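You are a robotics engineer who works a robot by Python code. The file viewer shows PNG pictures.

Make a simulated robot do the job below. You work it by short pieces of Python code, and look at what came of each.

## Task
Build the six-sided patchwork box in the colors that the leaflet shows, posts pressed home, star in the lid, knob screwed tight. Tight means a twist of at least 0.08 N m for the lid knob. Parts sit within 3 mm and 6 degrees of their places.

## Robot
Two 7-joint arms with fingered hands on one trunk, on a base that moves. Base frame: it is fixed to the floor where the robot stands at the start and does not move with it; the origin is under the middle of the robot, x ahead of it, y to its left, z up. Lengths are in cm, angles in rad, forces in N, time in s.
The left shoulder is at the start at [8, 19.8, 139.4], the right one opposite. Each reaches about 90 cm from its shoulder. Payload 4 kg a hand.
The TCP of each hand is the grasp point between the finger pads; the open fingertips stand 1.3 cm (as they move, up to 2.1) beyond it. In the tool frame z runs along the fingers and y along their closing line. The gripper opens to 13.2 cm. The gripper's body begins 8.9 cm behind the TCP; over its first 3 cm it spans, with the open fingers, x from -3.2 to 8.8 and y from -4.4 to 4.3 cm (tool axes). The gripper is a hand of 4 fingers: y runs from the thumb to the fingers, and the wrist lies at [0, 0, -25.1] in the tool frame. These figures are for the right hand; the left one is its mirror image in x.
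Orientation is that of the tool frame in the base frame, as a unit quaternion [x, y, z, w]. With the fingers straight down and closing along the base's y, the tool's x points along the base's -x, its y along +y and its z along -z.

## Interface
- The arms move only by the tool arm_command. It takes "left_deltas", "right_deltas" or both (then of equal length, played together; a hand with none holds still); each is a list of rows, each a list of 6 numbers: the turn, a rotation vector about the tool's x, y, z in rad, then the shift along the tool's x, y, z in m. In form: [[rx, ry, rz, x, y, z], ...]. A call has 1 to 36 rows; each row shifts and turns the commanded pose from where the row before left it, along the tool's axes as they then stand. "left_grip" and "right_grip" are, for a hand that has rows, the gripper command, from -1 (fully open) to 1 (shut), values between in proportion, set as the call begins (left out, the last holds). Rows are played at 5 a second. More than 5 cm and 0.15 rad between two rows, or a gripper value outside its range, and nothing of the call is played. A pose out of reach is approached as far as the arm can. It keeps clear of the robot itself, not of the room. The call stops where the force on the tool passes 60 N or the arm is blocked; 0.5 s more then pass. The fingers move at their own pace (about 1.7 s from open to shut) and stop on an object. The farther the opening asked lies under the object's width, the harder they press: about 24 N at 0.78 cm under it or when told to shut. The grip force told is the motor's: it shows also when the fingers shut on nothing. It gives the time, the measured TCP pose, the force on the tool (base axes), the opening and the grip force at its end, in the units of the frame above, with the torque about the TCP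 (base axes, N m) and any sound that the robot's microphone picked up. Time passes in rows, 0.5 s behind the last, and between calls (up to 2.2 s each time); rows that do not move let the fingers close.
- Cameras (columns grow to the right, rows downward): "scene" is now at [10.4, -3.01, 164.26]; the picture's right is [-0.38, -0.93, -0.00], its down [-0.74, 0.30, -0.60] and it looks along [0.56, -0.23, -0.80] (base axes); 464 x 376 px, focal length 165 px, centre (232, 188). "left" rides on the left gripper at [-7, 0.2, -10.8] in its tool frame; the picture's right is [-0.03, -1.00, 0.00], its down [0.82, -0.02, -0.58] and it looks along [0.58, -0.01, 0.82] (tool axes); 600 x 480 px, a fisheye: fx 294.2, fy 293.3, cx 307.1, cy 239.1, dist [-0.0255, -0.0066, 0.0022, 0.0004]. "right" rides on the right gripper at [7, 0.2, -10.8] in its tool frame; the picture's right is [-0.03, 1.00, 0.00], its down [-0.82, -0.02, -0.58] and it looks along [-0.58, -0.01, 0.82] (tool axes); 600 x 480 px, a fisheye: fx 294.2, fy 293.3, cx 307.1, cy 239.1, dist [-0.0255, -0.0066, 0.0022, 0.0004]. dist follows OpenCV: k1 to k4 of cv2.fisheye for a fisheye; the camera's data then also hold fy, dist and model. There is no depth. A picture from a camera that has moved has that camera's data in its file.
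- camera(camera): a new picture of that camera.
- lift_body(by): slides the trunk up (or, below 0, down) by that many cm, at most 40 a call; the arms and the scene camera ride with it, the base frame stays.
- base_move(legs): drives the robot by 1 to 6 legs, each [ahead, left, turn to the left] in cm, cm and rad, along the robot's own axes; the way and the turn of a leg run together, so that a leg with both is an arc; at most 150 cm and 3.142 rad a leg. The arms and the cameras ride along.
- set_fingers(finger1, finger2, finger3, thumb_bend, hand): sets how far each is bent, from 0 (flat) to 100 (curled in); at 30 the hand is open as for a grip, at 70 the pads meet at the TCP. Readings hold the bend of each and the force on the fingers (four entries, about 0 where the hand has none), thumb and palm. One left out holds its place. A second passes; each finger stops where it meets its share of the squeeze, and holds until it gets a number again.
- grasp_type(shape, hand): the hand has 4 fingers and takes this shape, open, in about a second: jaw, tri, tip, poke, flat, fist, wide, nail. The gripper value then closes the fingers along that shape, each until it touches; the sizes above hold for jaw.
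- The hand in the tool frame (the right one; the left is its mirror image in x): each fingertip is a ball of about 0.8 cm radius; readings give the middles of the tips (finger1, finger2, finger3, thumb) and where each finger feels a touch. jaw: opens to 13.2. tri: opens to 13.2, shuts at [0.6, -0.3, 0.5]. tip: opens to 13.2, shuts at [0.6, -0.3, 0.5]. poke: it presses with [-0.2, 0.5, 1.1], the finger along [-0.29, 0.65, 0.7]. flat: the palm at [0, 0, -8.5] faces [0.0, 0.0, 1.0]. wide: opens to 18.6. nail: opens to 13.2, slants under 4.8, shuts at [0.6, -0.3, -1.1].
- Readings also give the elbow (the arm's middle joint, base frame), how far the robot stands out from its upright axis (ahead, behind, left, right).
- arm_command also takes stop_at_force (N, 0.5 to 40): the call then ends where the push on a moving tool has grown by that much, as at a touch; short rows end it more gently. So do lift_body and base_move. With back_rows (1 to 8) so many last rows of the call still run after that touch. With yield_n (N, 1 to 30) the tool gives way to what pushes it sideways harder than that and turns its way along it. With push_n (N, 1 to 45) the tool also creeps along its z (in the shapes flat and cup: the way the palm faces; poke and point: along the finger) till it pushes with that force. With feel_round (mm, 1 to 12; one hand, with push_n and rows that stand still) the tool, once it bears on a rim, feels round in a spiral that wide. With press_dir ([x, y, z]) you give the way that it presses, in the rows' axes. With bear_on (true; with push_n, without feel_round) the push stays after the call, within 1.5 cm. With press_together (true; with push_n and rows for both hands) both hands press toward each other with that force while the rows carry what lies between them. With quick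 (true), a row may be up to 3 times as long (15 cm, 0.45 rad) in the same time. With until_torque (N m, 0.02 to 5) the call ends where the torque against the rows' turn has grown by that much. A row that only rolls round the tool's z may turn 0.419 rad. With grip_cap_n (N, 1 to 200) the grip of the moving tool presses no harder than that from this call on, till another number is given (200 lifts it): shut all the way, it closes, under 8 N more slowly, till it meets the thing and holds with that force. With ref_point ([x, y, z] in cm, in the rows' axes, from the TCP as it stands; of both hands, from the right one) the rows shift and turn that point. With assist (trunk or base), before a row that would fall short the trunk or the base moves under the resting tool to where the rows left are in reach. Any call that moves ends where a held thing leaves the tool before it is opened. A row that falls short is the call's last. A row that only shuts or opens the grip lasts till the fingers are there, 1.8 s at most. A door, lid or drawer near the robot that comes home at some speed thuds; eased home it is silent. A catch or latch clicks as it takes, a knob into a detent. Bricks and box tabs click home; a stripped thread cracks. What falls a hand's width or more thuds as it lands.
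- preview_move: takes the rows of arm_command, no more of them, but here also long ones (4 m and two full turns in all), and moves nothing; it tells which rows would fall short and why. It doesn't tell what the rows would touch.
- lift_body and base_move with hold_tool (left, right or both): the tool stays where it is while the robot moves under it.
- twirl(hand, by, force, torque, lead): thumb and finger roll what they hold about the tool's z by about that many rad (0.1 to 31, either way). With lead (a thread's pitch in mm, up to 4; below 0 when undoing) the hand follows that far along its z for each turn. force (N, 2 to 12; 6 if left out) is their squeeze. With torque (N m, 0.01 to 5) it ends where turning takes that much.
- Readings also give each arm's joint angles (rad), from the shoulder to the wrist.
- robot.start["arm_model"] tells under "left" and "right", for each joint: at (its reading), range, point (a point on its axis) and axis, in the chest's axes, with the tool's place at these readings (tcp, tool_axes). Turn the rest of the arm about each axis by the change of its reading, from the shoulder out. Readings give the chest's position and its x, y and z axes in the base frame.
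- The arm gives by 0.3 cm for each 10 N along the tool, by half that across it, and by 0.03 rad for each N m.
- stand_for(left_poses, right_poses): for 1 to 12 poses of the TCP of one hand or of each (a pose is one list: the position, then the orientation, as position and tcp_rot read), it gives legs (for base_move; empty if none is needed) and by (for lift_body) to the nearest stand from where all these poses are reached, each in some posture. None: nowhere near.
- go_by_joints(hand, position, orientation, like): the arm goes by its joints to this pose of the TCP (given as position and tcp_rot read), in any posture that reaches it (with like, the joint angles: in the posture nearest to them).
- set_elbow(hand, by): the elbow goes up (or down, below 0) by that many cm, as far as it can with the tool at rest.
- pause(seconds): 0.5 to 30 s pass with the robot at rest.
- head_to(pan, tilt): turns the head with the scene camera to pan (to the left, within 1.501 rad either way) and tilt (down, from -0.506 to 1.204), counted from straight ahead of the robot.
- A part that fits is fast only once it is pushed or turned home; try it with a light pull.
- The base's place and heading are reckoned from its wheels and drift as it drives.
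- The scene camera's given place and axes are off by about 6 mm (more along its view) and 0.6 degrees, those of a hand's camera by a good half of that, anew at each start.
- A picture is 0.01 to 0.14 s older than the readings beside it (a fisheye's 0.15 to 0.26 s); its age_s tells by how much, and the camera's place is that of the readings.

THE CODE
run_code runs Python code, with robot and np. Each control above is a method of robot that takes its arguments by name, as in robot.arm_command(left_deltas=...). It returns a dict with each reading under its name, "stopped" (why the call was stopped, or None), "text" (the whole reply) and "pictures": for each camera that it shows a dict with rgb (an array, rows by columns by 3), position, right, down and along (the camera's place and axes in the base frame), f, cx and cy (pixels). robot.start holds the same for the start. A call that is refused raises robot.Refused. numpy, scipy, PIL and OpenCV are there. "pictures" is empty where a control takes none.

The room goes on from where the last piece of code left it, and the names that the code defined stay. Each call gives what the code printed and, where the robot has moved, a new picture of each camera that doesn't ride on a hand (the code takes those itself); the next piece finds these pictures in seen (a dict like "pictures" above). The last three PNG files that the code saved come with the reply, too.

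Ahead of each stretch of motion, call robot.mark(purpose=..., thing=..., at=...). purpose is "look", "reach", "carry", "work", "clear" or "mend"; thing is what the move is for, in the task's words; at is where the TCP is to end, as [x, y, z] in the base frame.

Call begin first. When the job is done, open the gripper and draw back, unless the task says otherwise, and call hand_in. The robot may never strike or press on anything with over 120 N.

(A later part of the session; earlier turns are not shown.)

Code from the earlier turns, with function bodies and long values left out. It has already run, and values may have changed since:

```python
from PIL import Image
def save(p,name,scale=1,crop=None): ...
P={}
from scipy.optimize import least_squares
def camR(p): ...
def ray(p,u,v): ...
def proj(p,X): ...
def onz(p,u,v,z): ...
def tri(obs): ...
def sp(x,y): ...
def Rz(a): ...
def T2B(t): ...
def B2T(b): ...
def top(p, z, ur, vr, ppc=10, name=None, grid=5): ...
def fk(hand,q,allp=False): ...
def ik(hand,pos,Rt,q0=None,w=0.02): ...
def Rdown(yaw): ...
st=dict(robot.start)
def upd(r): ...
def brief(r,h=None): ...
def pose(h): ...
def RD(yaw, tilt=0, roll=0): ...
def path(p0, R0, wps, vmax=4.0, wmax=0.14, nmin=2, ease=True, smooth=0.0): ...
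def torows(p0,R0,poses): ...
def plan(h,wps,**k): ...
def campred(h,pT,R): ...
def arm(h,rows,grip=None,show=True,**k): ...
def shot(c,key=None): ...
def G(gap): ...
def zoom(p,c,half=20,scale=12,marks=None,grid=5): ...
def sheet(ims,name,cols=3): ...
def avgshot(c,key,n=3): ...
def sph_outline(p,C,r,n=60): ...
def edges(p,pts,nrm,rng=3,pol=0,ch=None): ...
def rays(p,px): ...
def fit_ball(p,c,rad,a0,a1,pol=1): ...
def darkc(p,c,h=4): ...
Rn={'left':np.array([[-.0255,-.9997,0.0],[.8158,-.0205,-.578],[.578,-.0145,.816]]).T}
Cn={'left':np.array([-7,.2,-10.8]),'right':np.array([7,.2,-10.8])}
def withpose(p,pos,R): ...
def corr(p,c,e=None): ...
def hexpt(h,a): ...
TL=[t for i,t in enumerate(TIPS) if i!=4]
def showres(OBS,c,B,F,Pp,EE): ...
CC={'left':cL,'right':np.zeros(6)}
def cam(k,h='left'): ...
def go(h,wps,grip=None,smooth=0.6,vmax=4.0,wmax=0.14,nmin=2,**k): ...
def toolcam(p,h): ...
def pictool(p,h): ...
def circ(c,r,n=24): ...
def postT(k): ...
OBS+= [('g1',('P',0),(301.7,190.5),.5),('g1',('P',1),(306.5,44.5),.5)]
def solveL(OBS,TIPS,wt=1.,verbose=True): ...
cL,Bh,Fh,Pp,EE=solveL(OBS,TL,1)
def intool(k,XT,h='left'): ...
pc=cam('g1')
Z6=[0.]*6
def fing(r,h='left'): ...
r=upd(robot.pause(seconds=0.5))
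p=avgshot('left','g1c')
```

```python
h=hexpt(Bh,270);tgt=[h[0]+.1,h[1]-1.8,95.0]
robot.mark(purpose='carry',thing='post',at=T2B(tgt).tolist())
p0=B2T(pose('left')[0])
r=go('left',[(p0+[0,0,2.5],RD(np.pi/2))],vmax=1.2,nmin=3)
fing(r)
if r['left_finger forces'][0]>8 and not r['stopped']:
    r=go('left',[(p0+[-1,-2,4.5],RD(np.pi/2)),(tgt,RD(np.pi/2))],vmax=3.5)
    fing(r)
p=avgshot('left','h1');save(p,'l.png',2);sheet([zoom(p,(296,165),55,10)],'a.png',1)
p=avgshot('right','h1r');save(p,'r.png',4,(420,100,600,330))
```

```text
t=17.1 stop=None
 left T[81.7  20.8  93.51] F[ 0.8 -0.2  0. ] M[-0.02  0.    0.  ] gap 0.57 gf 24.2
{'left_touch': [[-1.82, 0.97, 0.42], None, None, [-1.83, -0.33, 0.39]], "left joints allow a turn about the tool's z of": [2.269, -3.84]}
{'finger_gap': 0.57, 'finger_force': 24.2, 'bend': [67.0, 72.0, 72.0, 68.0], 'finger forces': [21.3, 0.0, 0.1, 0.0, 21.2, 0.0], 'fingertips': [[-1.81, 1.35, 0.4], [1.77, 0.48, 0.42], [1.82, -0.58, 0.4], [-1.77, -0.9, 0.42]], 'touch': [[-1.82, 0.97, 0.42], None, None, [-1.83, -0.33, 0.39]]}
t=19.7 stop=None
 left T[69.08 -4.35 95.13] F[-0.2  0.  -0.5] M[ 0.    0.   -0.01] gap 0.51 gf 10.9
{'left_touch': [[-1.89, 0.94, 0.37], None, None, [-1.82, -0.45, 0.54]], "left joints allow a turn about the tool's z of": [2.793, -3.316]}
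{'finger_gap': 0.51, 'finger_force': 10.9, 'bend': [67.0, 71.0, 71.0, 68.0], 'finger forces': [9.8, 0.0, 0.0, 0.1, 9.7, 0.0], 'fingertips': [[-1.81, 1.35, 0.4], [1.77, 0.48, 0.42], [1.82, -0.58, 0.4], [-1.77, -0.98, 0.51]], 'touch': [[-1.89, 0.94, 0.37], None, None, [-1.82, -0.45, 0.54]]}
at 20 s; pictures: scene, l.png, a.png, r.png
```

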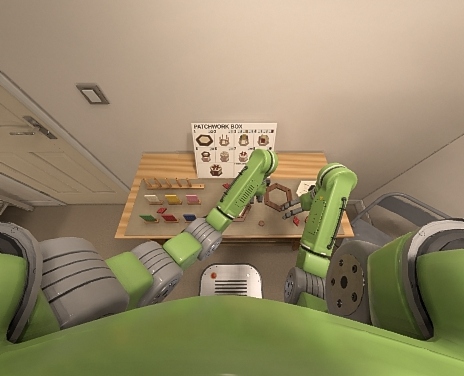

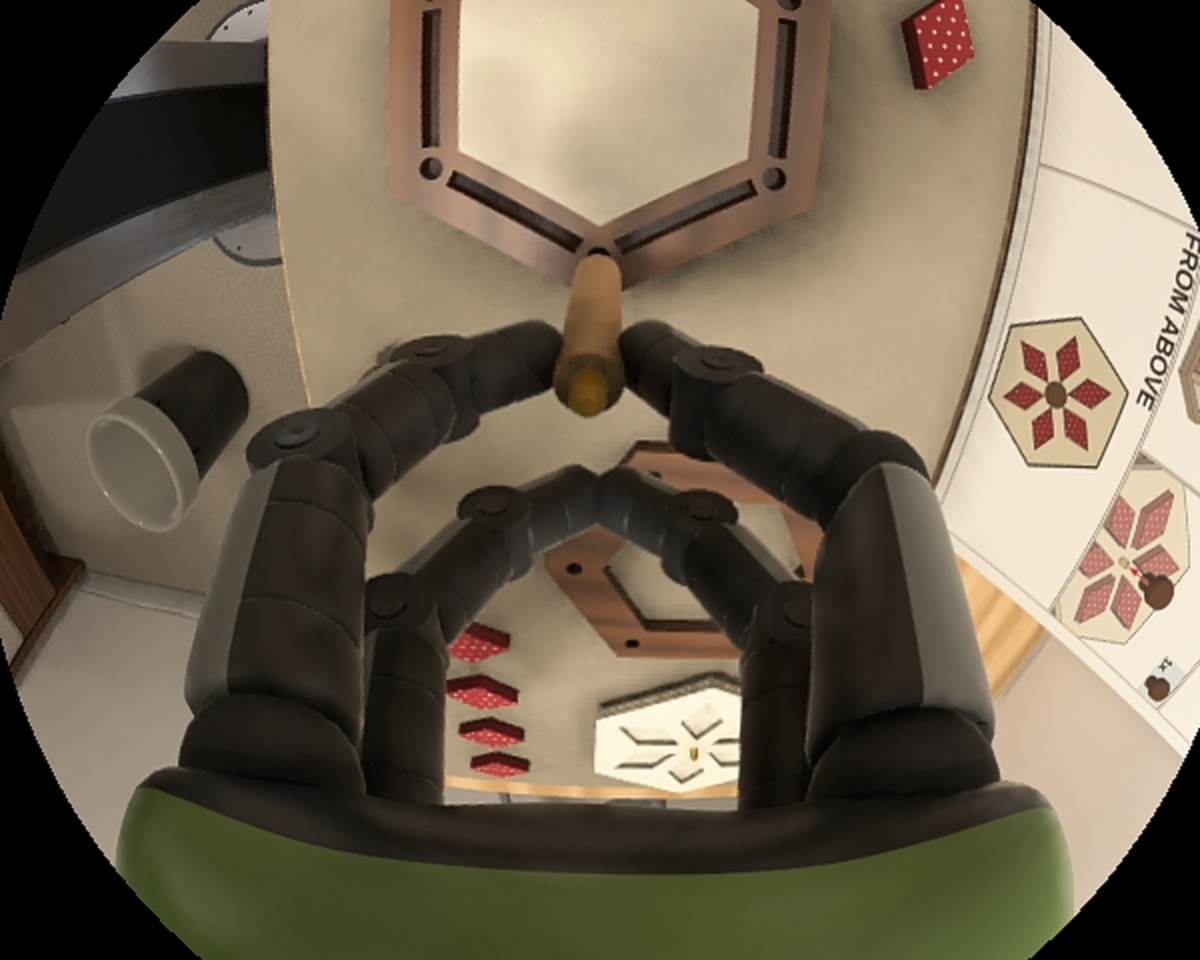

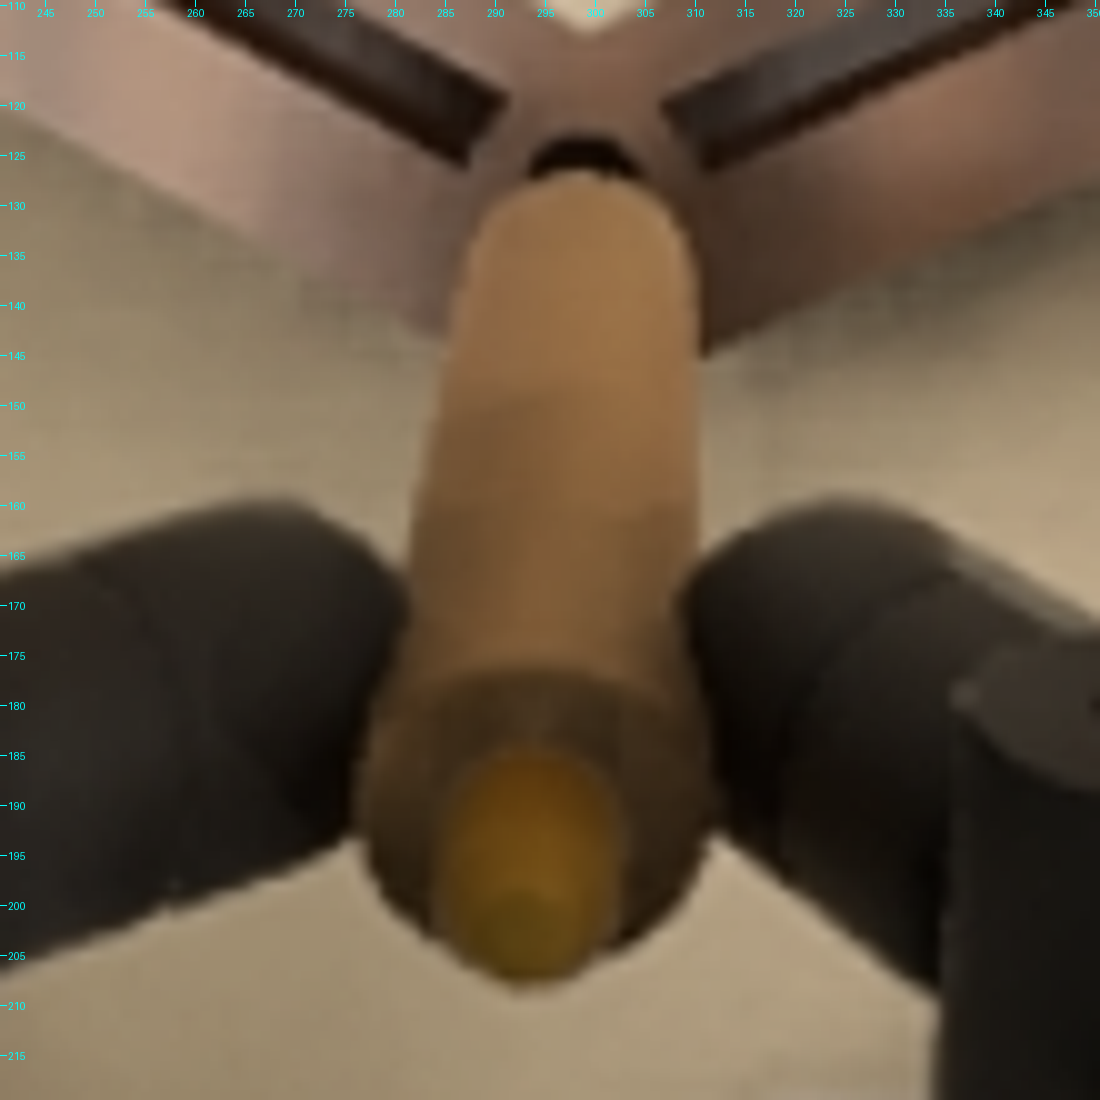

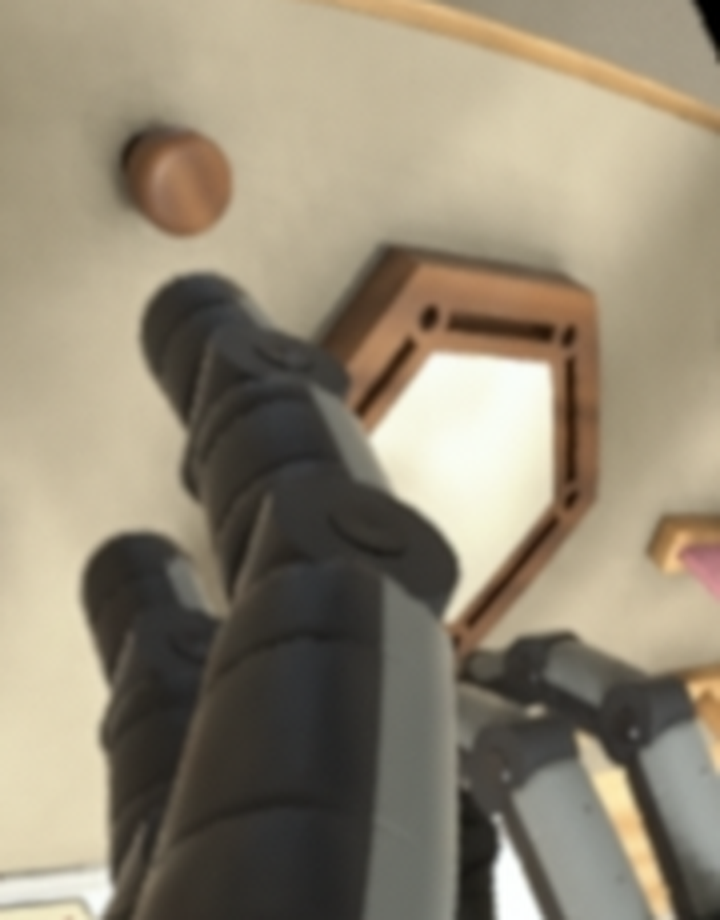

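```python
def normals(px,closed=True):
    t=np.roll(px,-1,0)-np.roll(px,1,0) if closed else np.gradient(px,axis=0)
    n=np.stack([t[:,1],-t[:,0]],1);return n/np.linalg.norm(n,axis=1)[:,None]
def fit_hole(pc,cT,r=.42,pol=1,n=32,rngs=(4,2,1.5),freer=True,ch=None):
    c=np.array(cT,float)
    for rng in rngs:
        px=proj(pc,circ(c,r,n));nr=normals(px);nr*=np.sign(((px-px.mean(0))*nr).sum(1))[:,None]
        e,w=edges(pc,px,nr,rng,pol,ch)
        E=np.array([B2T(onz(pc,*q,c[2])) for q in e])[:,:2]
        s=least_squares(lambda x:np.r_[np.linalg.norm(E-x[:2],axis=1)-x[2],(x[2]-r)*(1 if freer else 30)],[c[0],c[1],r],loss='cauchy',f_scale=.02)
        c[:2]=s.x[:2]
    return c,s.x[2],np.median(np.abs(s.fun[:-1])),e
RED=(1,0,0)
def base_holes(k,h='left',skip=(),B=None,show=False,rngs=(4,2,1.5)):
    pc=cam(k,h);B=Bh if B is None else B;out={};ims=[]
    for a in(30,90,150,210,270,330):
        if a in skip: continue
        q=proj(pc,T2B(hexpt(B,a)))
        if not(8<q[0]<592 and 8<q[1]<395): continue
        c,r,m,e=fit_hole(pc,hexpt(B,a),ch=RED,rngs=rngs)
        ims.append(zoom(pc,q,14,9,e));print(a,c,round(r,3),round(m,3),(c-hexpt(B,a))[:2])
        if m<.025 and abs(r-.42)<.05: out[a]=c
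    return out,ims
hs,ims=base_holes('h1',skip=(270,))
def cyl_model(tc,x,L,rad):
    T=np.array([x[0],x[1],x[2]]);d=np.array([x[3],x[4],1.]);d/=np.linalg.norm(d);Bm=T+L*d
    v=T-tc['position'];vp=v-d*(v@d);D=np.linalg.norm(vp);a=-vp/D;b=np.cross(d,a);al=np.arccos(rad/D)
    pts=[];nr=[]
    for sg in(1,-1):
        o=rad*(np.cos(al)*a+sg*np.sin(al)*b)
        for s in np.linspace(2.6,L-.3,10): pts.append(T+s*d+o);nr.append(o/rad)
    for an in np.linspace(-1.2,1.2,15):
        o=rad*(np.cos(an)*a+np.sin(an)*b);pts.append(Bm+o);nr.append(o/rad)
    for an in list(np.linspace(-.9,.9,9))+list(np.linspace(1.75,2.4,5))+list(np.linspace(-2.4,-1.75,5)):
        o=rad*(np.cos(an)*a+np.sin(an)*b);pts.append(T+o);nr.append(o/rad)
    pts=np.array(pts);nr=np.array(nr);px=proj(tc,pts);n=proj(tc,pts+.01*nr)-px
    return px,n/np.linalg.norm(n,axis=1)[:,None],T,d
def fit_post(p,L=7.1,rad=.69,x0=(-1.8,.2,-.65,0,-.02),zt=-.65,rngs=(6,3,2)):
    tc=toolcam(p,'left');x=np.array(x0,float)
    for rng in rngs:
        px,n,_,_=cyl_model(tc,x,L,rad);e,w=edges(p,px,n,rng)
        s=least_squares(lambda x:np.r_[((cyl_model(tc,x,L,rad)[0]-e)*n).sum(1),(x[2]-zt)/.05],x,loss='cauchy',f_scale=.5);x=s.x
    px,n,T,d=cyl_model(tc,x,L,rad)
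    return T,d,np.median(np.abs(s.fun)),zoom(p,(297,165),50,6,np.vstack([px]))
for L_ in(6.8,7.1,7.5):
    T,d,m,im=fit_post(P['h1'],L_);print(L_,T,d,m,'tip',T+d*(L_+.9))
print('hole',intool('h1',hexpt(Bh,270)+np.mean([c-hexpt(Bh,a) for a,c in hs.items()],0)))
sheet(ims+[im],'a.png',3)
print(B2T(pictool(P['h1'],'left')[0]),B2T(pictool(P['h1'],'left')[1].T))
```

```text
210 [62.835  0.768 84.934] 0.43 0.004 [-0.147 -0.177]
330 [74.899  0.641 84.934] 0.433 0.008 [-0.161 -0.154]
6.8 [-1.588  0.213 -0.297] [-0.042 -0.001  0.999] 0.14668753742287052 tip [-1.909  0.207  7.396]
7.1 [-1.592  0.213 -0.308] [-0.029 -0.     1.   ] 0.16141223303101013 tip [-1.828  0.212  7.689]
7.5 [-1.745  0.21  -0.637] [-0.005  0.     1.   ] 0.223253694437015 tip [-1.785  0.212  7.763]
hole [-1.513  0.283 10.169]
[69.193 -4.347 95.092] [[ 0.004 -1.    -0.005]
 [-1.    -0.004  0.008]
 [-0.008  0.005 -1.   ]]
at 20 s; pictures: a.png
```

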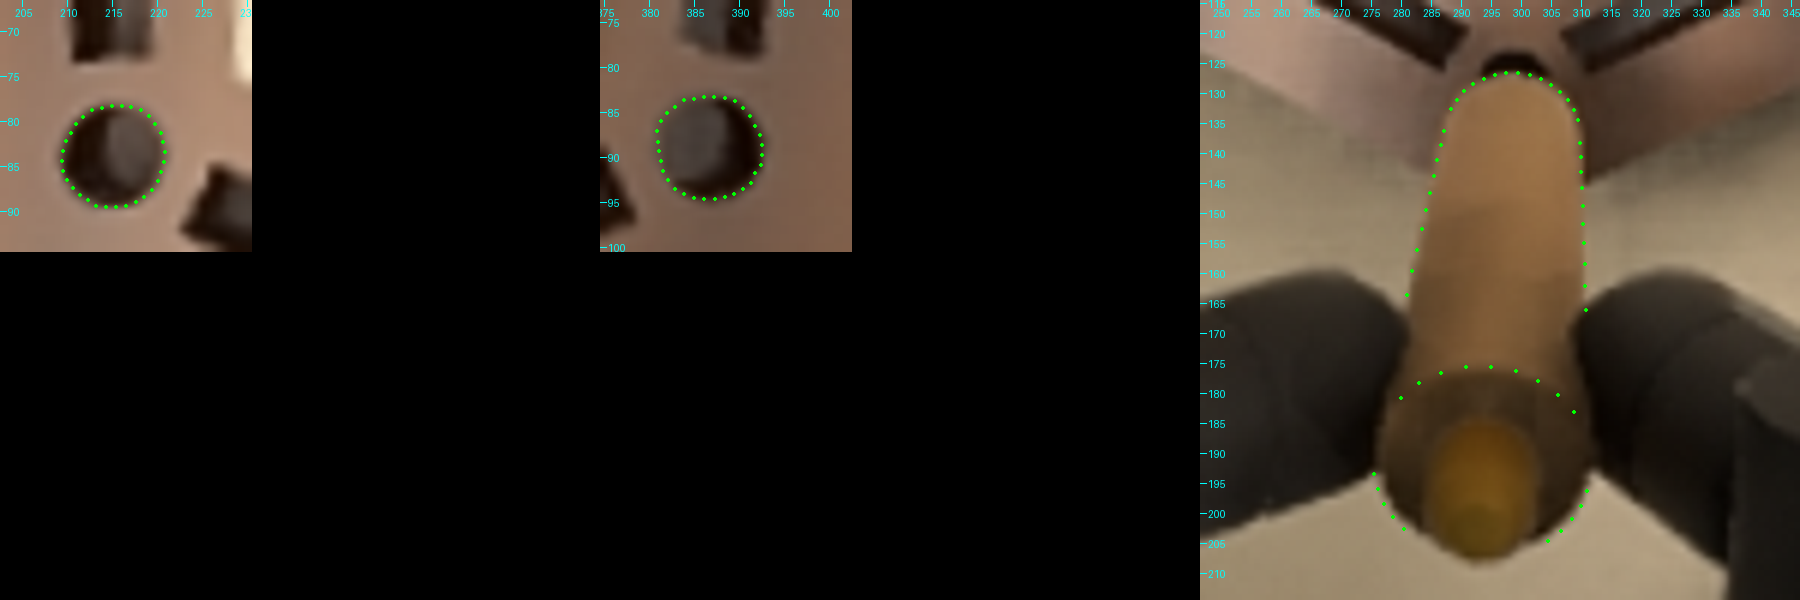

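```python
def sh(x=0,y=0,z=0,rx=0,ry=0,rz=0): return [rx,ry,rz,x/100,y/100,z/100]
robot.mark(purpose='carry',thing='post',at=T2B([68.95,-4.55,91.8]).tolist())
z0=st['left_position'][2]
rows=[sh(.18,.05,.5),sh(.1,.02,.5),sh(z=.5)]+[sh(z=.25)]*9
r=arm('left',rows,stop_at_force=4);fing(r);print('travel',z0-r['left_position'][2])
p=avgshot('left','i1');sheet([zoom(p,(296,160),60,8)],'a.png',1)
```

```text
t=22.1 stop=stopped in row 9 (left hand): the force on the tool changed by as much as was asked; the commanded pose now lies on the row's line, as far along as the tool got
 left T[69.17 -4.68 92.67] F[0.1 0.  0.7] M[ 0.04 -0.    0.  ] gap 0.52 gf 18.0
{'left_touch': [[-1.87, 0.89, 0.41], None, None, [-1.8, -0.31, 0.47]], "left joints allow a turn about the tool's z of": [2.967, -3.142], 'stopped in row 9 (left hand)': "the force on the tool changed by as much as was asked; the commanded pose now lies on the row's line, as far along as the tool got"}
{'finger_gap': 0.52, 'finger_force': 18.0, 'bend': [67.0, 71.0, 72.0, 68.0], 'finger forces': [16.6, 0.1, 0.0, 0.0, 16.5, 0.1], 'fingertips': [[-1.81, 1.35, 0.4], [1.77, 0.48, 0.42], [1.82, -0.58, 0.4], [-1.84, -0.9, 0.45]], 'touch': [[-1.87, 0.89, 0.41], None, None, [-1.8, -0.31, 0.47]]}
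travel 2.4599999999999937
at 22 s; pictures: scene, a.png
```

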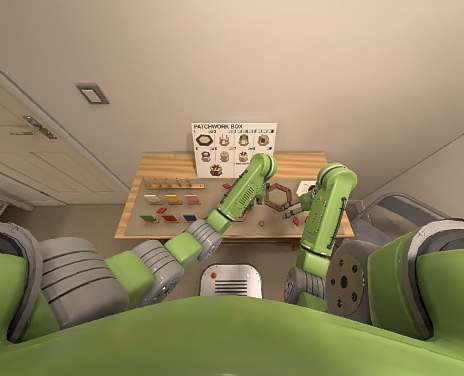

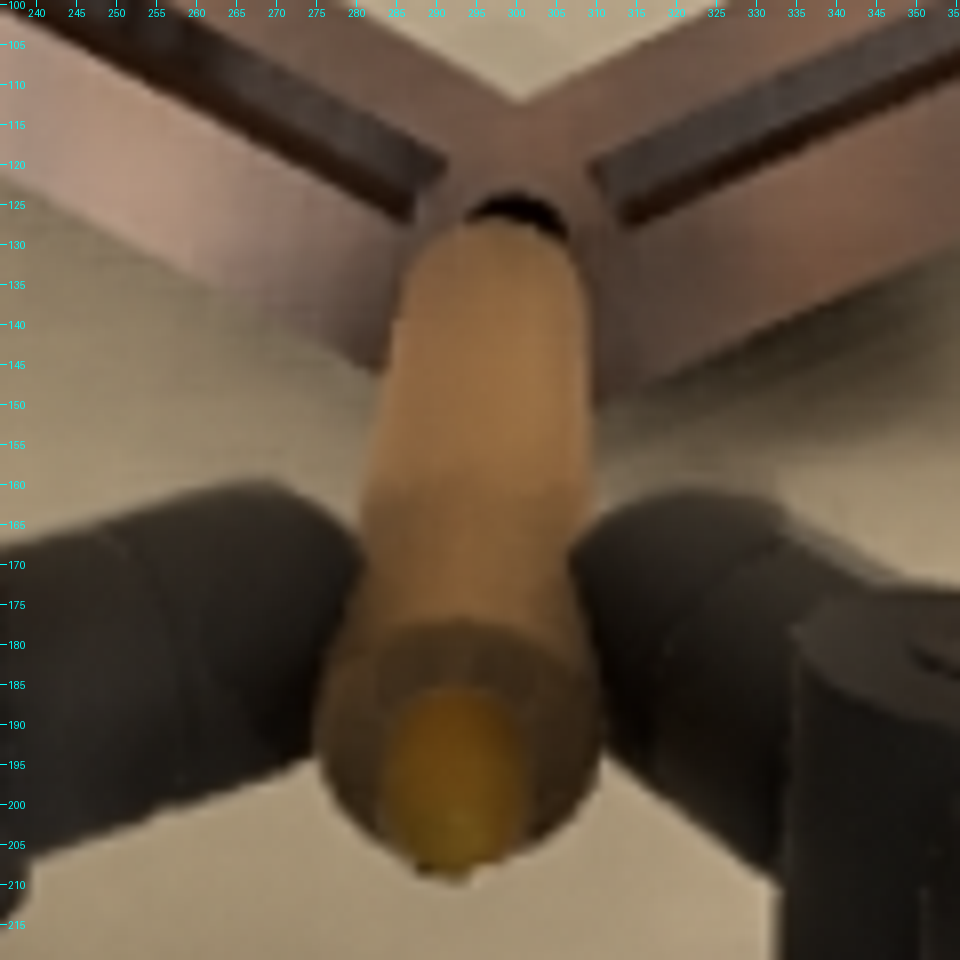

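```python
hs,ims=base_holes('i1',skip=(270,))
T,d,m,im=fit_post(P['i1'],7.5);print(T,d,m,'tip',T+d*(8.4))
print('hole',intool('i1',hexpt(Bh,270)+np.mean([c-hexpt(Bh,a) for a,c in hs.items()],0)))
print(B2T(pictool(P['i1'],'left')[0]),B2T(pictool(P['i1'],'left')[1].T))
print(st['left_joint angles'],st['chest position'])
```

```text
210 [62.967  0.863 84.934] 0.436 0.004 [-0.015 -0.082]
330 [75.055  0.748 84.934] 0.438 0.003 [-0.005 -0.047]
[-1.591  0.248 -0.393] [-0.016  0.006  1.   ] 0.2307066639099564 tip [-1.727  0.296  8.006]
hole [-2.019  0.157  7.808]
[69.19  -4.727 92.734] [[ 0.004 -1.    -0.004]
 [-1.    -0.004  0.007]
 [-0.007  0.004 -1.   ]]
[-0.712, 0.311, 0.284, 1.309, 2.192, 2.457, -0.227] [26.09, -3.21, 139.39]
at 22 s; pictures: none, as the robot has not moved
```

```python
z0=st['left_position'][2]
rows=[sh(-.1,-.05,-.15),sh(-.17,-.08,0)]+[sh(z=.15)]*3+[sh(z=.25)]*4
r=arm('left',rows,stop_at_force=4);fing(r);print('travel',z0-r['left_position'][2])
p=avgshot('left','i1b');sheet([zoom(p,(296,160),60,8)],'a.png',1)
def check(k,a,L=7.5):
    hs,ims=base_holes(k,skip=(a,))
    T,d,m,im=fit_post(P[k],L);print('post',T,d,round(m,2),'tip',T+d*(8.4))
    H=intool(k,hexpt(Bh,a)+np.mean([c-hexpt(Bh,b) for b,c in hs.items()],0));print('hole',H);return T,d,H
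check('i1b',270)
```

```text
t=24.6 stop=stopped in row 9 (left hand): the force on the tool changed by as much as was asked; the commanded pose now lies on the row's line, as far along as the tool got
 left T[69.15 -4.26 91.84] F[ 0.5 -0.1 -0.9] M[-0.    0.01  0.  ] gap 0.55 gf 17.0
{'left_touch': [[-1.77, 0.95, 0.35], None, None, [-1.82, -0.43, 0.51]], "left joints allow a turn about the tool's z of": [2.967, -3.142], 'heard': 'snap', 'stopped in row 9 (left hand)': "the force on the tool changed by as much as was asked; the commanded pose now lies on the row's line, as far along as the tool got"}
{'finger_gap': 0.55, 'finger_force': 17.0, 'bend': [66.0, 71.0, 72.0, 68.0], 'finger forces': [15.2, 0.0, 0.1, 0.0, 15.3, 0.0], 'fingertips': [[-1.78, 1.53, 0.44], [1.77, 0.48, 0.42], [1.82, -0.58, 0.4], [-1.84, -0.9, 0.45]], 'touch': [[-1.77, 0.95, 0.35], None, None, [-1.82, -0.43, 0.51]]}
travel 0.8299999999999983
210 [62.985  0.928 84.934] 0.435 0.003 [ 0.002 -0.017]
330 [75.106  0.802 84.934] 0.439 0.005 [0.046 0.008]
post [-1.711  0.247 -0.647] [-0.001 -0.003  1.   ] 0.44 tip [-1.721  0.219  7.753]
hole [-1.698  0.227  6.867]
at 25 s; pictures: scene, a.png
```

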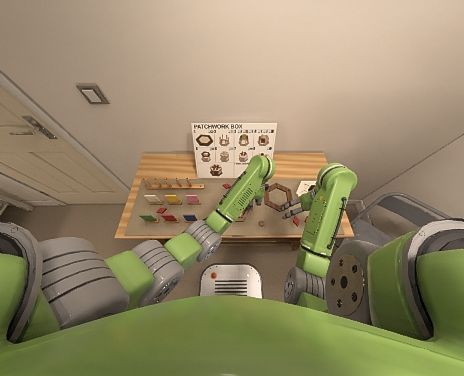

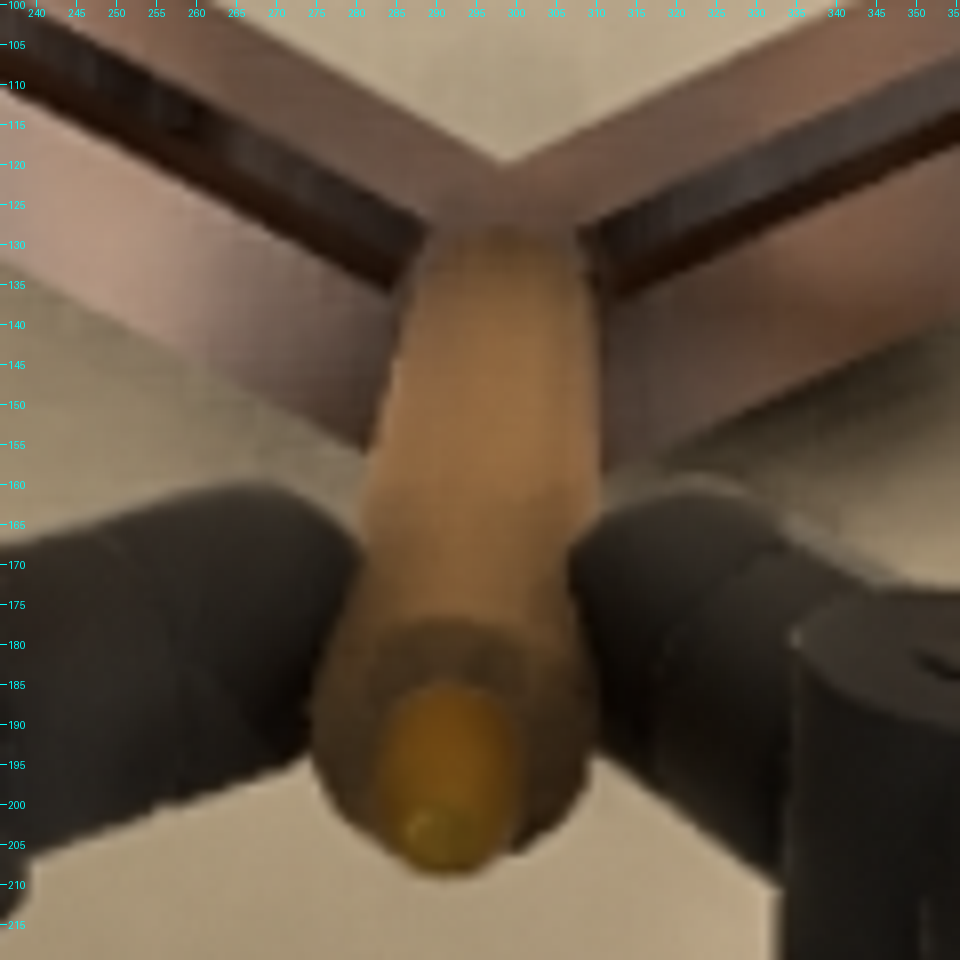

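```python
robot.mark(purpose='work',thing='post',at=st['left_position'])
z0=st['left_position'][2]
r=arm('left',[sh(z=.15)]*4,stop_at_force=10);print('travel',z0-r['left_position'][2])
r=arm('left',[sh(z=-.1)]*3,stop_at_force=3);print('travel',z0-r['left_position'][2]);fing(r)
p=avgshot('left','i1c');sheet([zoom(p,(296,160),60,8)],'a.png',1)
check('i1c',270)
```

```text
t=26.5 stop=stopped in row 4 (left hand): the force on the tool changed by as much as was asked; the commanded pose now lies on the row's line, as far along as the tool got
 left T[69.11 -4.31 91.61] F[-0.2  0.4  3.1] M[ 0.01  0.   -0.01] gap 0.58 gf 24.1
{'left_touch': [[-1.8, 0.96, 0.36], None, None, [-1.81, -0.33, 0.37]], "left joints allow a turn about the tool's z of": [2.967, -3.142], 'stopped in row 4 (left hand)': "the force on the tool changed by as much as was asked; the commanded pose now lies on the row's line, as far along as the tool got"}
travel 0.23000000000000398
t=27.8 stop=stopped in row 3 (left hand): the force on the tool changed by as much as was asked; the commanded pose now lies on the row's line, as far along as the tool got
 left T[69.16 -4.28 91.73] F[ 0.2 -0.8  0.1] M[-0.04  0.01  0.  ] gap 0.52 gf 14.5
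{'left_touch': [[-1.72, 0.96, 0.51], None, None, [-1.73, -0.51, 0.5]], "left joints allow a turn about the tool's z of": [2.967, -3.142], 'stopped in row 3 (left hand)': "the force on the tool changed by as much as was asked; the commanded pose now lies on the row's line, as far along as the tool got"}
travel 0.10999999999999943
{'finger_gap': 0.52, 'finger_force': 14.5, 'bend': [66.0, 71.0, 71.0, 68.0], 'finger forces': [12.6, 0.0, 0.0, 0.1, 12.7, 0.0], 'fingertips': [[-1.77, 1.39, 0.46], [1.77, 0.48, 0.42], [1.82, -0.58, 0.4], [-1.9, -1.0, 0.47]], 'touch': [[-1.72, 0.96, 0.51], None, None, [-1.73, -0.51, 0.5]]}
210 [63.028  0.868 84.934] 0.436 0.006 [ 0.046 -0.077]
330 [75.077  0.723 84.934] 0.435 0.005 [ 0.017 -0.072]
post [-1.532  0.255 -0.377] [-0.042 -0.01   0.999] 0.25 tip [-1.889  0.17   8.015]
hole [-1.661  0.186  6.758]
at 28 s; pictures: scene, a.png
```

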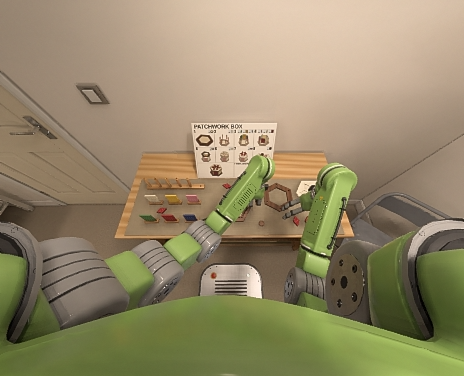

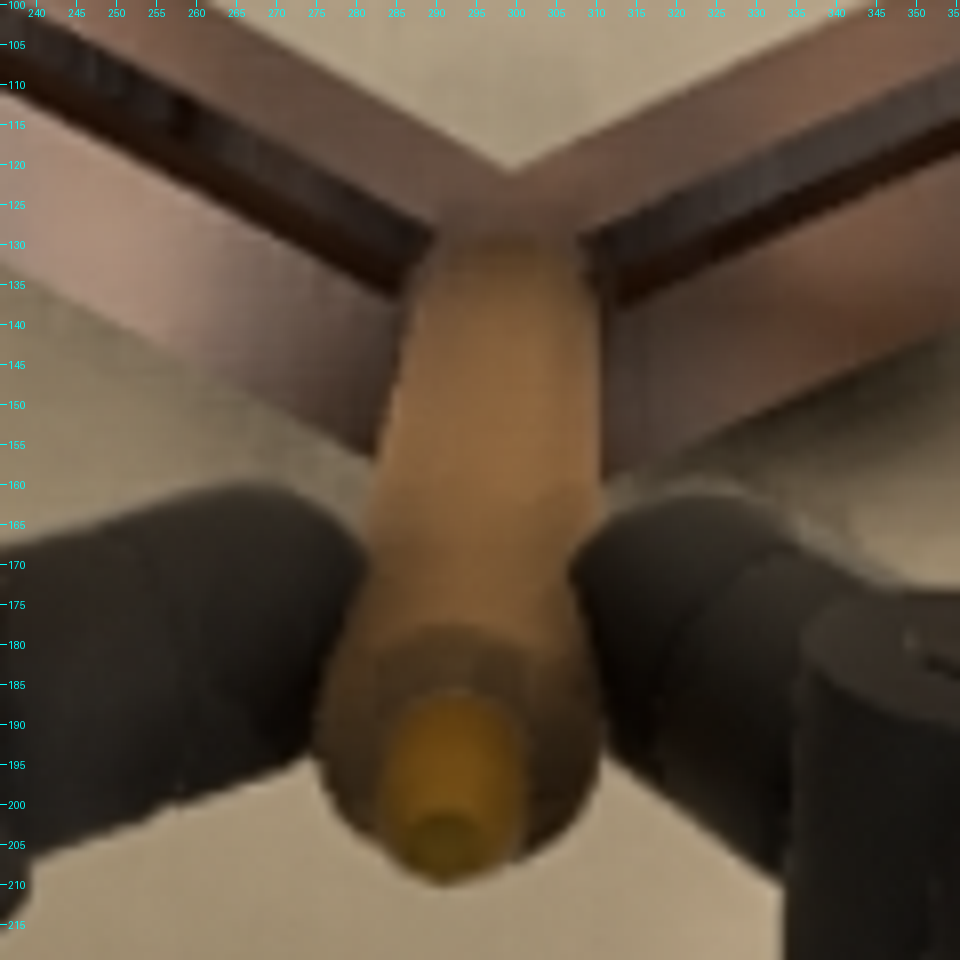

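```python
z0=st['left_position'][2]
r=arm('left',[sh(z=-.13)]*2+[Z6,Z6],stop_at_force=3);print('travel',z0-r['left_position'][2]);fing(r)
p=avgshot('left','i1d');sheet([zoom(p,(296,160),60,8)],'a.png',1)
check('i1d',270)
```

```text
t=29.1 stop=stopped in row 4 (left hand): the force on the tool changed by as much as was asked; the commanded pose now lies on the row's line, as far along as the tool got
 left T[69.15 -4.26 91.76] F[ 0.5  0.2 -2.3] M[-0.02 -0.01 -0.03] gap 0.45 gf 21.2
{'left_mean force': [-0.32, -1.61, -2.42], 'left_touch': [[-1.72, 0.86, 0.45], None, None, [-1.75, -0.47, 0.49]], 'right_mean force': [0.77, 0.32, 0.13], "left joints allow a turn about the tool's z of": [2.967, -3.142], 'stopped in row 4 (left hand)': "the force on the tool changed by as much as was asked; the commanded pose now lies on the row's line, as far along as the tool got"}
travel -0.030000000000001137
{'finger_gap': 0.45, 'finger_force': 21.2, 'bend': [67.0, 72.0, 72.0, 68.0], 'finger forces': [18.6, 0.0, 0.0, 0.0, 18.9, 0.0], 'fingertips': [[-1.77, 1.39, 0.46], [1.77, 0.48, 0.42], [1.82, -0.58, 0.4], [-1.82, -0.93, 0.47]], 'touch': [[-1.72, 0.86, 0.45], None, None, [-1.75, -0.47, 0.49]]}
210 [63.025  0.872 84.934] 0.433 0.004 [ 0.042 -0.073]
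330 [75.073  0.722 84.934] 0.436 0.004 [ 0.013 -0.073]
post [-1.462  0.254 -0.273] [-0.054 -0.009  0.998] 0.31 tip [-1.918  0.175  8.114]
hole [-1.649  0.197  6.782]
at 29 s; pictures: scene, a.png
```

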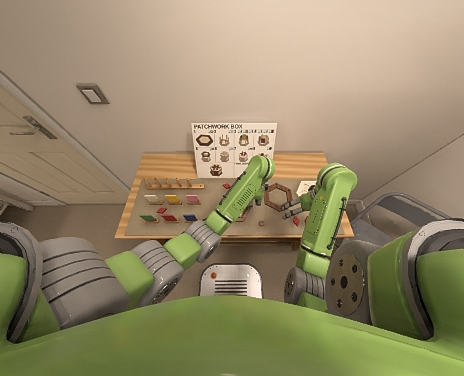

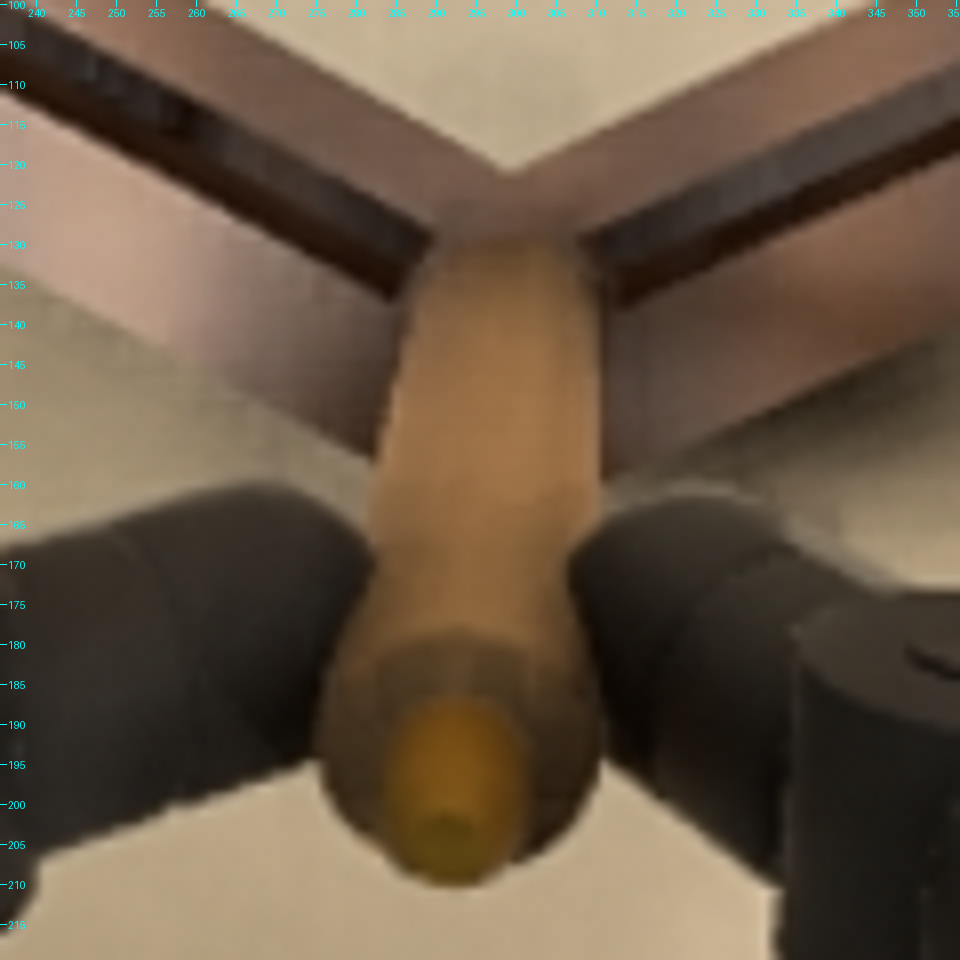

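```python
tc=toolcam(P['pre1'],'left')
def onx(tc,u,v,x):
    d=ray(tc,u,v);return tc['position']+d*(x-tc['position'][0])/d[0]
for n,pts in [('gap4',[(470/2.5,445/2.5),(313/2.5,553/2.5),(1000/2.5,460/2.5)]),('gap3',[(395/2,353/2),(268/2,440/2),(780/2,368/2)]),('closed',[(430/2,349/2),(293/2,434/2),(716/2,358/2)]),('open',[(303/2.5,468/2.5),(248/2.5,577/2.5),(1203/2.5,486/2.5)])]:
    for x in(-2.6,-2.8): print(n,x,[onx(tc,*q,x).round(2) for q in pts])
for n,pts in [('gap4 far',[(508/2.5,633/2.5),(985/2.5,647/2.5)]),('closed far',[(492/2,503/2),(387/2,603/2),(703/2,507/2),(793/2,607/2)])]:
    print(n,[onx(tc,*q,.9).round(2) for q in pts])
```

```text
gap4 -2.6 [array([-2.6 ,  4.14, -1.12]), array([-2.6 ,  5.25, -4.11]), array([-2.6 , -3.61, -1.38])]
gap4 -2.8 [array([-2.8 ,  3.93, -1.58]), array([-2.8 ,  4.99, -4.43]), array([-2.8 , -3.44, -1.82])]
gap3 -2.6 [array([-2.6 ,  3.79, -1.02]), array([-2.6 ,  4.93, -4.05]), array([-2.6 , -3.21, -1.43])]
gap3 -2.8 [array([-2.8 ,  3.6 , -1.48]), array([-2.8 ,  4.69, -4.37]), array([-2.8 , -3.06, -1.87])]
closed -2.6 [array([-2.6 ,  3.12, -0.88]), array([-2.6 ,  4.55, -3.89]), array([-2.6 , -2.09, -1.15])]
closed -2.8 [array([-2.8 ,  2.97, -1.35]), array([-2.8 ,  4.32, -4.21]), array([-2.8, -2. , -1.6])]
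open -2.6 [array([-2.6 ,  6.99, -1.63]), array([-2.6 ,  6.01, -4.64]), array([-2.6 , -7.04, -1.67])]
open -2.8 [array([-2.8 ,  6.64, -2.06]), array([-2.8 ,  5.71, -4.93]), array([-2.8 , -6.71, -2.1 ])]
gap4 far [array([ 0.9,  4.1, -1.2]), array([ 0.9 , -4.07, -1.32])]
closed far [array([ 0.9 ,  2.22, -1.  ]), array([ 0.9 ,  3.72, -3.99]), array([ 0.9 , -2.25, -0.99]), array([ 0.9 , -3.58, -3.87])]
at 29 s; pictures: none, as the robot has not moved
```

```python
Y90=RD(np.pi/2)
def fit_post(p,L=7.5,rad=.68,x0=(-1.78,.2,-.65,0,0),rngs=(6,3,2),wb=1.):
    tc=toolcam(p,'left');x=np.array(x0,float);zt=x0[2];W=np.ones(54);W[20:35]=wb
    for rng in rngs:
        px,n,_,_=cyl_model(tc,x,L,rad);e,w=edges(p,px,n,rng)
        s=least_squares(lambda x:np.r_[((cyl_model(tc,x,L,rad)[0]-e)*n).sum(1)*W,x[3]*(wb<1)*100],x,loss='cauchy',f_scale=.5,bounds=([-9,-9,zt-.001,-1,-1],[9,9,zt+.001,1,1]));x=s.x
    px,n,T,d=cyl_model(tc,x,L,rad)
    return T,d,np.median(np.abs(s.fun)),zoom(p,(299,165),50,6,np.vstack([px]))
def to_post(k):
    p0=B2T(pose('left')[0]);g=postT(k)+[0.05,-1.8,0];g[2]=91.0
    robot.mark(purpose='clear',thing='post',at=T2B([p0[0],p0[1],95.6]).tolist())
    rows=plan('left',[([p0[0],p0[1],95.6],Y90),([p0[0]+.5,p0[1]+1.5,96.3],Y90),([g[0],g[1]-1.5,96.0],Y90),([g[0],g[1],95.0],Y90),(g,Y90)],smooth=.35,vmax=3.8)
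    n=2
    arm('left',[Z6,Z6]+rows[:n],G(2.9),show=False) if False else None
    robot.mark(purpose='reach',thing='post',at=T2B(g).tolist())
    r=arm('left',[Z6,Z6]+rows,G(2.9))
    key='g%d'%(k+1);p=avgshot('left',key);q=intool(key,postT(k))
    T,d,m,im=fit_post(p,7.1,x0=(q[0],q[1],q[2],0,0),rngs=(8,4,2),wb=0.)
    print('pred',q,'fit',T,d,round(m,2));return T,d,m,im
T,d,m,im=to_post(1);sheet([im,Image.fromarray(P['g2']['rgb'].astype(np.uint8))],'a.png',2)
```

```text
t=33.6 stop=None
 left T[82.08 26.6  91.12] F[ 0.8 -0.3 -0.6] M[ 0.01 -0.01  0.  ] gap 2.82 gf 0.1
{"left joints allow a turn about the tool's z of": [2.269, -3.84]}
pred [-1.651  0.294 -0.598] fit [-1.819  0.213 -0.597] [0.001 0.007 1.   ] 0.15
at 34 s; pictures: scene, a.png
```

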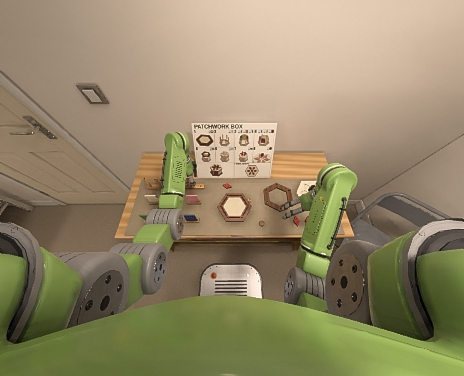

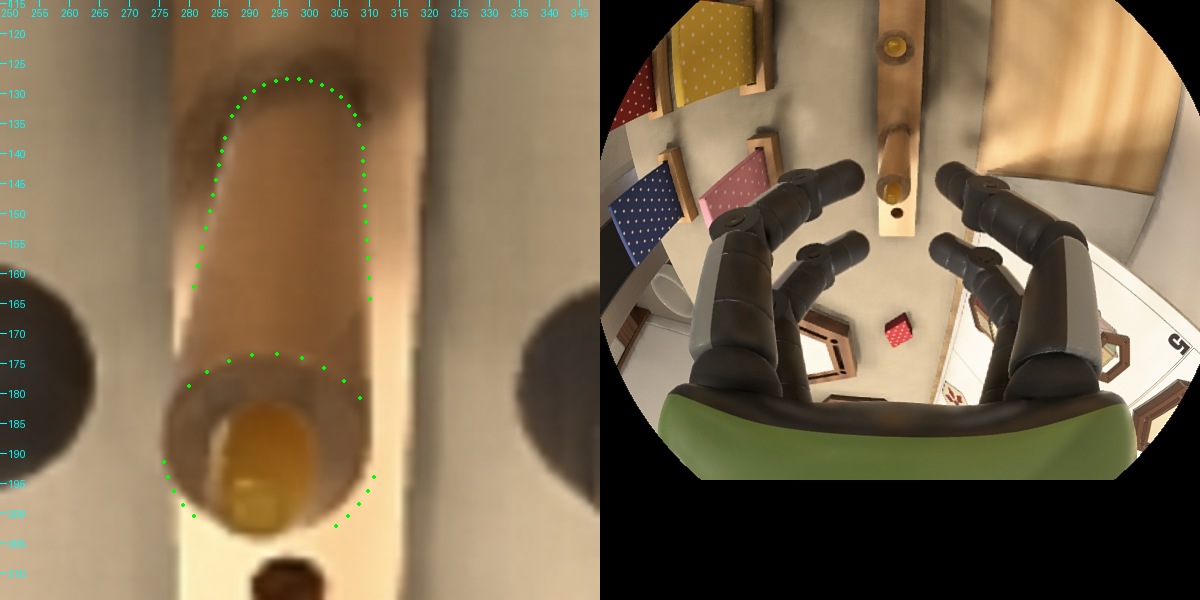

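```python
def grip_post(T):
    dx=T[0]+1.82;dy=T[1]-.15
    c=[sh(dx if abs(dx)>.12 else 0,dy if abs(dy)>.15 else 0)]
    r=arm('left',c+[Z6]*6,1,show=False);fing(r)
    return r
def carry_post(a,via=()):
    p0=B2T(pose('left')[0]);h=hexpt(Bh,a);t=np.array([h[0]+.22,h[1]-1.76,93.2])
    robot.mark(purpose='carry',thing='post',at=T2B([t[0],t[1],91.8]).tolist())
    rows=[sh(z=-.4),sh(z=-.8)]
    p1,R1=pose('left');p1=p1+R1@np.array([0,0,-1.2])
    w=[([p0[0],p0[1],94.5],Y90),([p0[0],p0[1]-1.5,95.3],Y90),([p0[0]-.5,16,95.5],Y90)]+[(v,Y90) for v in via]+[([t[0],t[1],95.3],Y90),(t,Y90)]
    rows+=torows(p1,R1,path(p1,R1,[(T2B(x[0]),x[1]) for x in w],vmax=3.3,smooth=.35))
    r=arm('left',rows+[Z6]);fing(r);return r
def check(k,a,skip=(),zt=-.65):
    hs,ims=base_holes(k,skip=(a,)+tuple(skip))
    T,d,m,im=fit_post(P[k],7.5,x0=(-1.78,.2,zt,0,0));tip=T+d*8.4;print('post',T,d,round(m,2),'tip',tip)
    H=intool(k,hexpt(Bh,a)+np.mean([c-hexpt(Bh,b) for b,c in hs.items()],0));print('hole',H,'diff',H-tip)
    sheet([im,Image.fromarray(P[k]['rgb'].astype(np.uint8))],'a.png',2)
    return tip,H,d
r=grip_post(T)
assert r['left_finger forces'][0]>5
carry_post(330)
avgshot('left','h2');tip,H,d=check('h2',330,skip=(270,))
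```

```text
{'finger_gap': 0.68, 'finger_force': 24.0, 'bend': [67.0, 72.0, 71.0, 67.0], 'finger forces': [19.8, 0.0, 0.0, 0.0, 19.8, 0.1], 'fingertips': [[-1.79, 1.31, 0.43], [1.76, 0.43, 0.39], [1.72, -0.49, 0.34], [-1.8, -1.03, 0.43]], 'touch': [[-1.78, 0.94, 0.43], None, None, [-1.59, -0.5, 0.46]]}
t=39.6 stop=None
 left T[75.3  -1.07 93.24] F[0.9 0.7 0.7] M[0.03 0.   0.03] gap 0.59 gf 23.5
{'left_touch': [[-1.82, 0.85, 0.4], None, None, [-1.7, -0.47, 0.39]], "left joints allow a turn about the tool's z of": [2.793, -3.316]}
{'finger_gap': 0.59, 'finger_force': 23.5, 'bend': [67.0, 72.0, 71.0, 68.0], 'finger forces': [21.0, 0.0, 0.0, 0.0, 21.1, 0.1], 'fingertips': [[-1.79, 1.31, 0.43], [1.76, 0.43, 0.39], [1.72, -0.49, 0.34], [-1.77, -0.91, 0.37]], 'touch': [[-1.82, 0.85, 0.4], None, None, [-1.7, -0.47, 0.39]]}
30 [75.168  7.661 84.934] 0.447 0.005 [ 0.02  -0.106]
150 [63.061  7.8   84.934] 0.425 0.01 [-0.008 -0.118]
210 [62.946  0.823 84.934] 0.426 0.006 [-0.036 -0.122]
post [-1.628  0.214 -0.649] [-0.001  0.004  1.   ] 0.28 tip [-1.638  0.251  7.751]
hole [-1.86   0.181  8.408] diff [-0.222 -0.069  0.657]
at 40 s; pictures: scene, a.png
```

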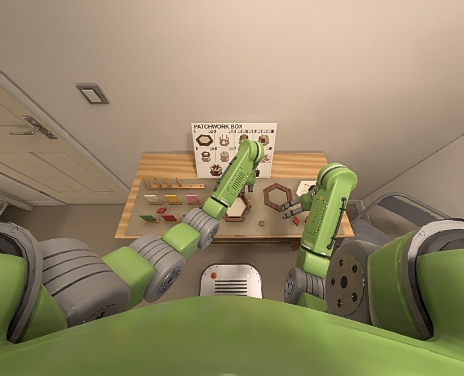

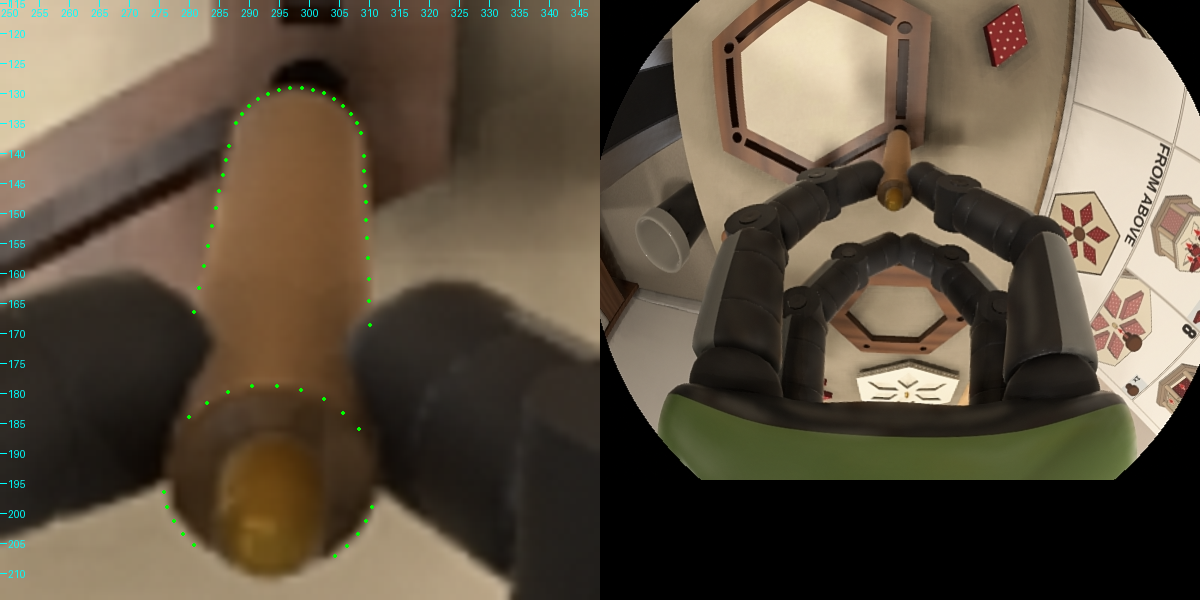

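```python
def insert_post(tip,H):
    dd=H-tip;z0=st['left_position'][2]
    robot.mark(purpose='work',thing='post',at=(np.array(st['left_position'])-[0,0,dd[2]+.95]).tolist())
    rows=[sh(dd[0],dd[1],.1),sh(z=max(dd[2]-.35,.1))]+[sh(z=.25)]*9
    r=arm('left',rows,stop_at_force=9);tr=z0-r['left_position'][2];print('travel',round(tr,2),'want',round(dd[2]+.92,2),r.get('heard'))
    ok=(r.get('heard') is not None and 'snap' in r['heard'])
    if ok:
        f0=r['left_contact_force'][2]
        r=arm('left',[sh(z=-.13)]*(2+int(max(f0,0)/3.5+.5))+[Z6,Z6],stop_at_force=max(f0,0)+3,show=False)
        print('pull',r['left_contact_force'],r.get('left_mean force'),r['left_position'][2],r.get('heard'))
    return ok
ok=insert_post(tip,H)
avgshot('left','i2');check('i2',330,skip=(270,))
```

```text
t=42.0 stop=stopped in row 9 (left hand): the force on the tool changed by as much as was asked; the commanded pose now lies on the row's line, as far along as the tool got
 left T[75.35 -0.77 91.84] F[-1.6  0.8  3.3] M[0.07 0.02 0.02] gap 0.58 gf 23.7
{'left_touch': [[-1.8, 0.9, 0.35], None, None, [-1.68, -0.45, 0.37]], "left joints allow a turn about the tool's z of": [2.793, -3.316], 'heard': 'snap', 'stopped in row 9 (left hand)': "the force on the tool changed by as much as was asked; the commanded pose now lies on the row's line, as far along as the tool got"}
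travel 1.4 want 1.58 snap
pull [0.1, -1.0, -5.6] [-0.24, -0.24, -5.05] 91.94 None
30 [75.212  7.767 84.934] 0.444 0.006 [ 0.065 -0.001]
150 [63.155  7.913 84.934] 0.424 0.007 [ 0.086 -0.006]
210 [63.036  0.965 84.934] 0.426 0.008 [0.054 0.02 ]
post [-1.717  0.202 -0.651] [0.01  0.004 1.   ] 0.32 tip [-1.634  0.232  7.749]
hole [-1.617  0.212  6.951] diff [ 0.018 -0.02  -0.797]
at 43 s; pictures: scene, a.png
```

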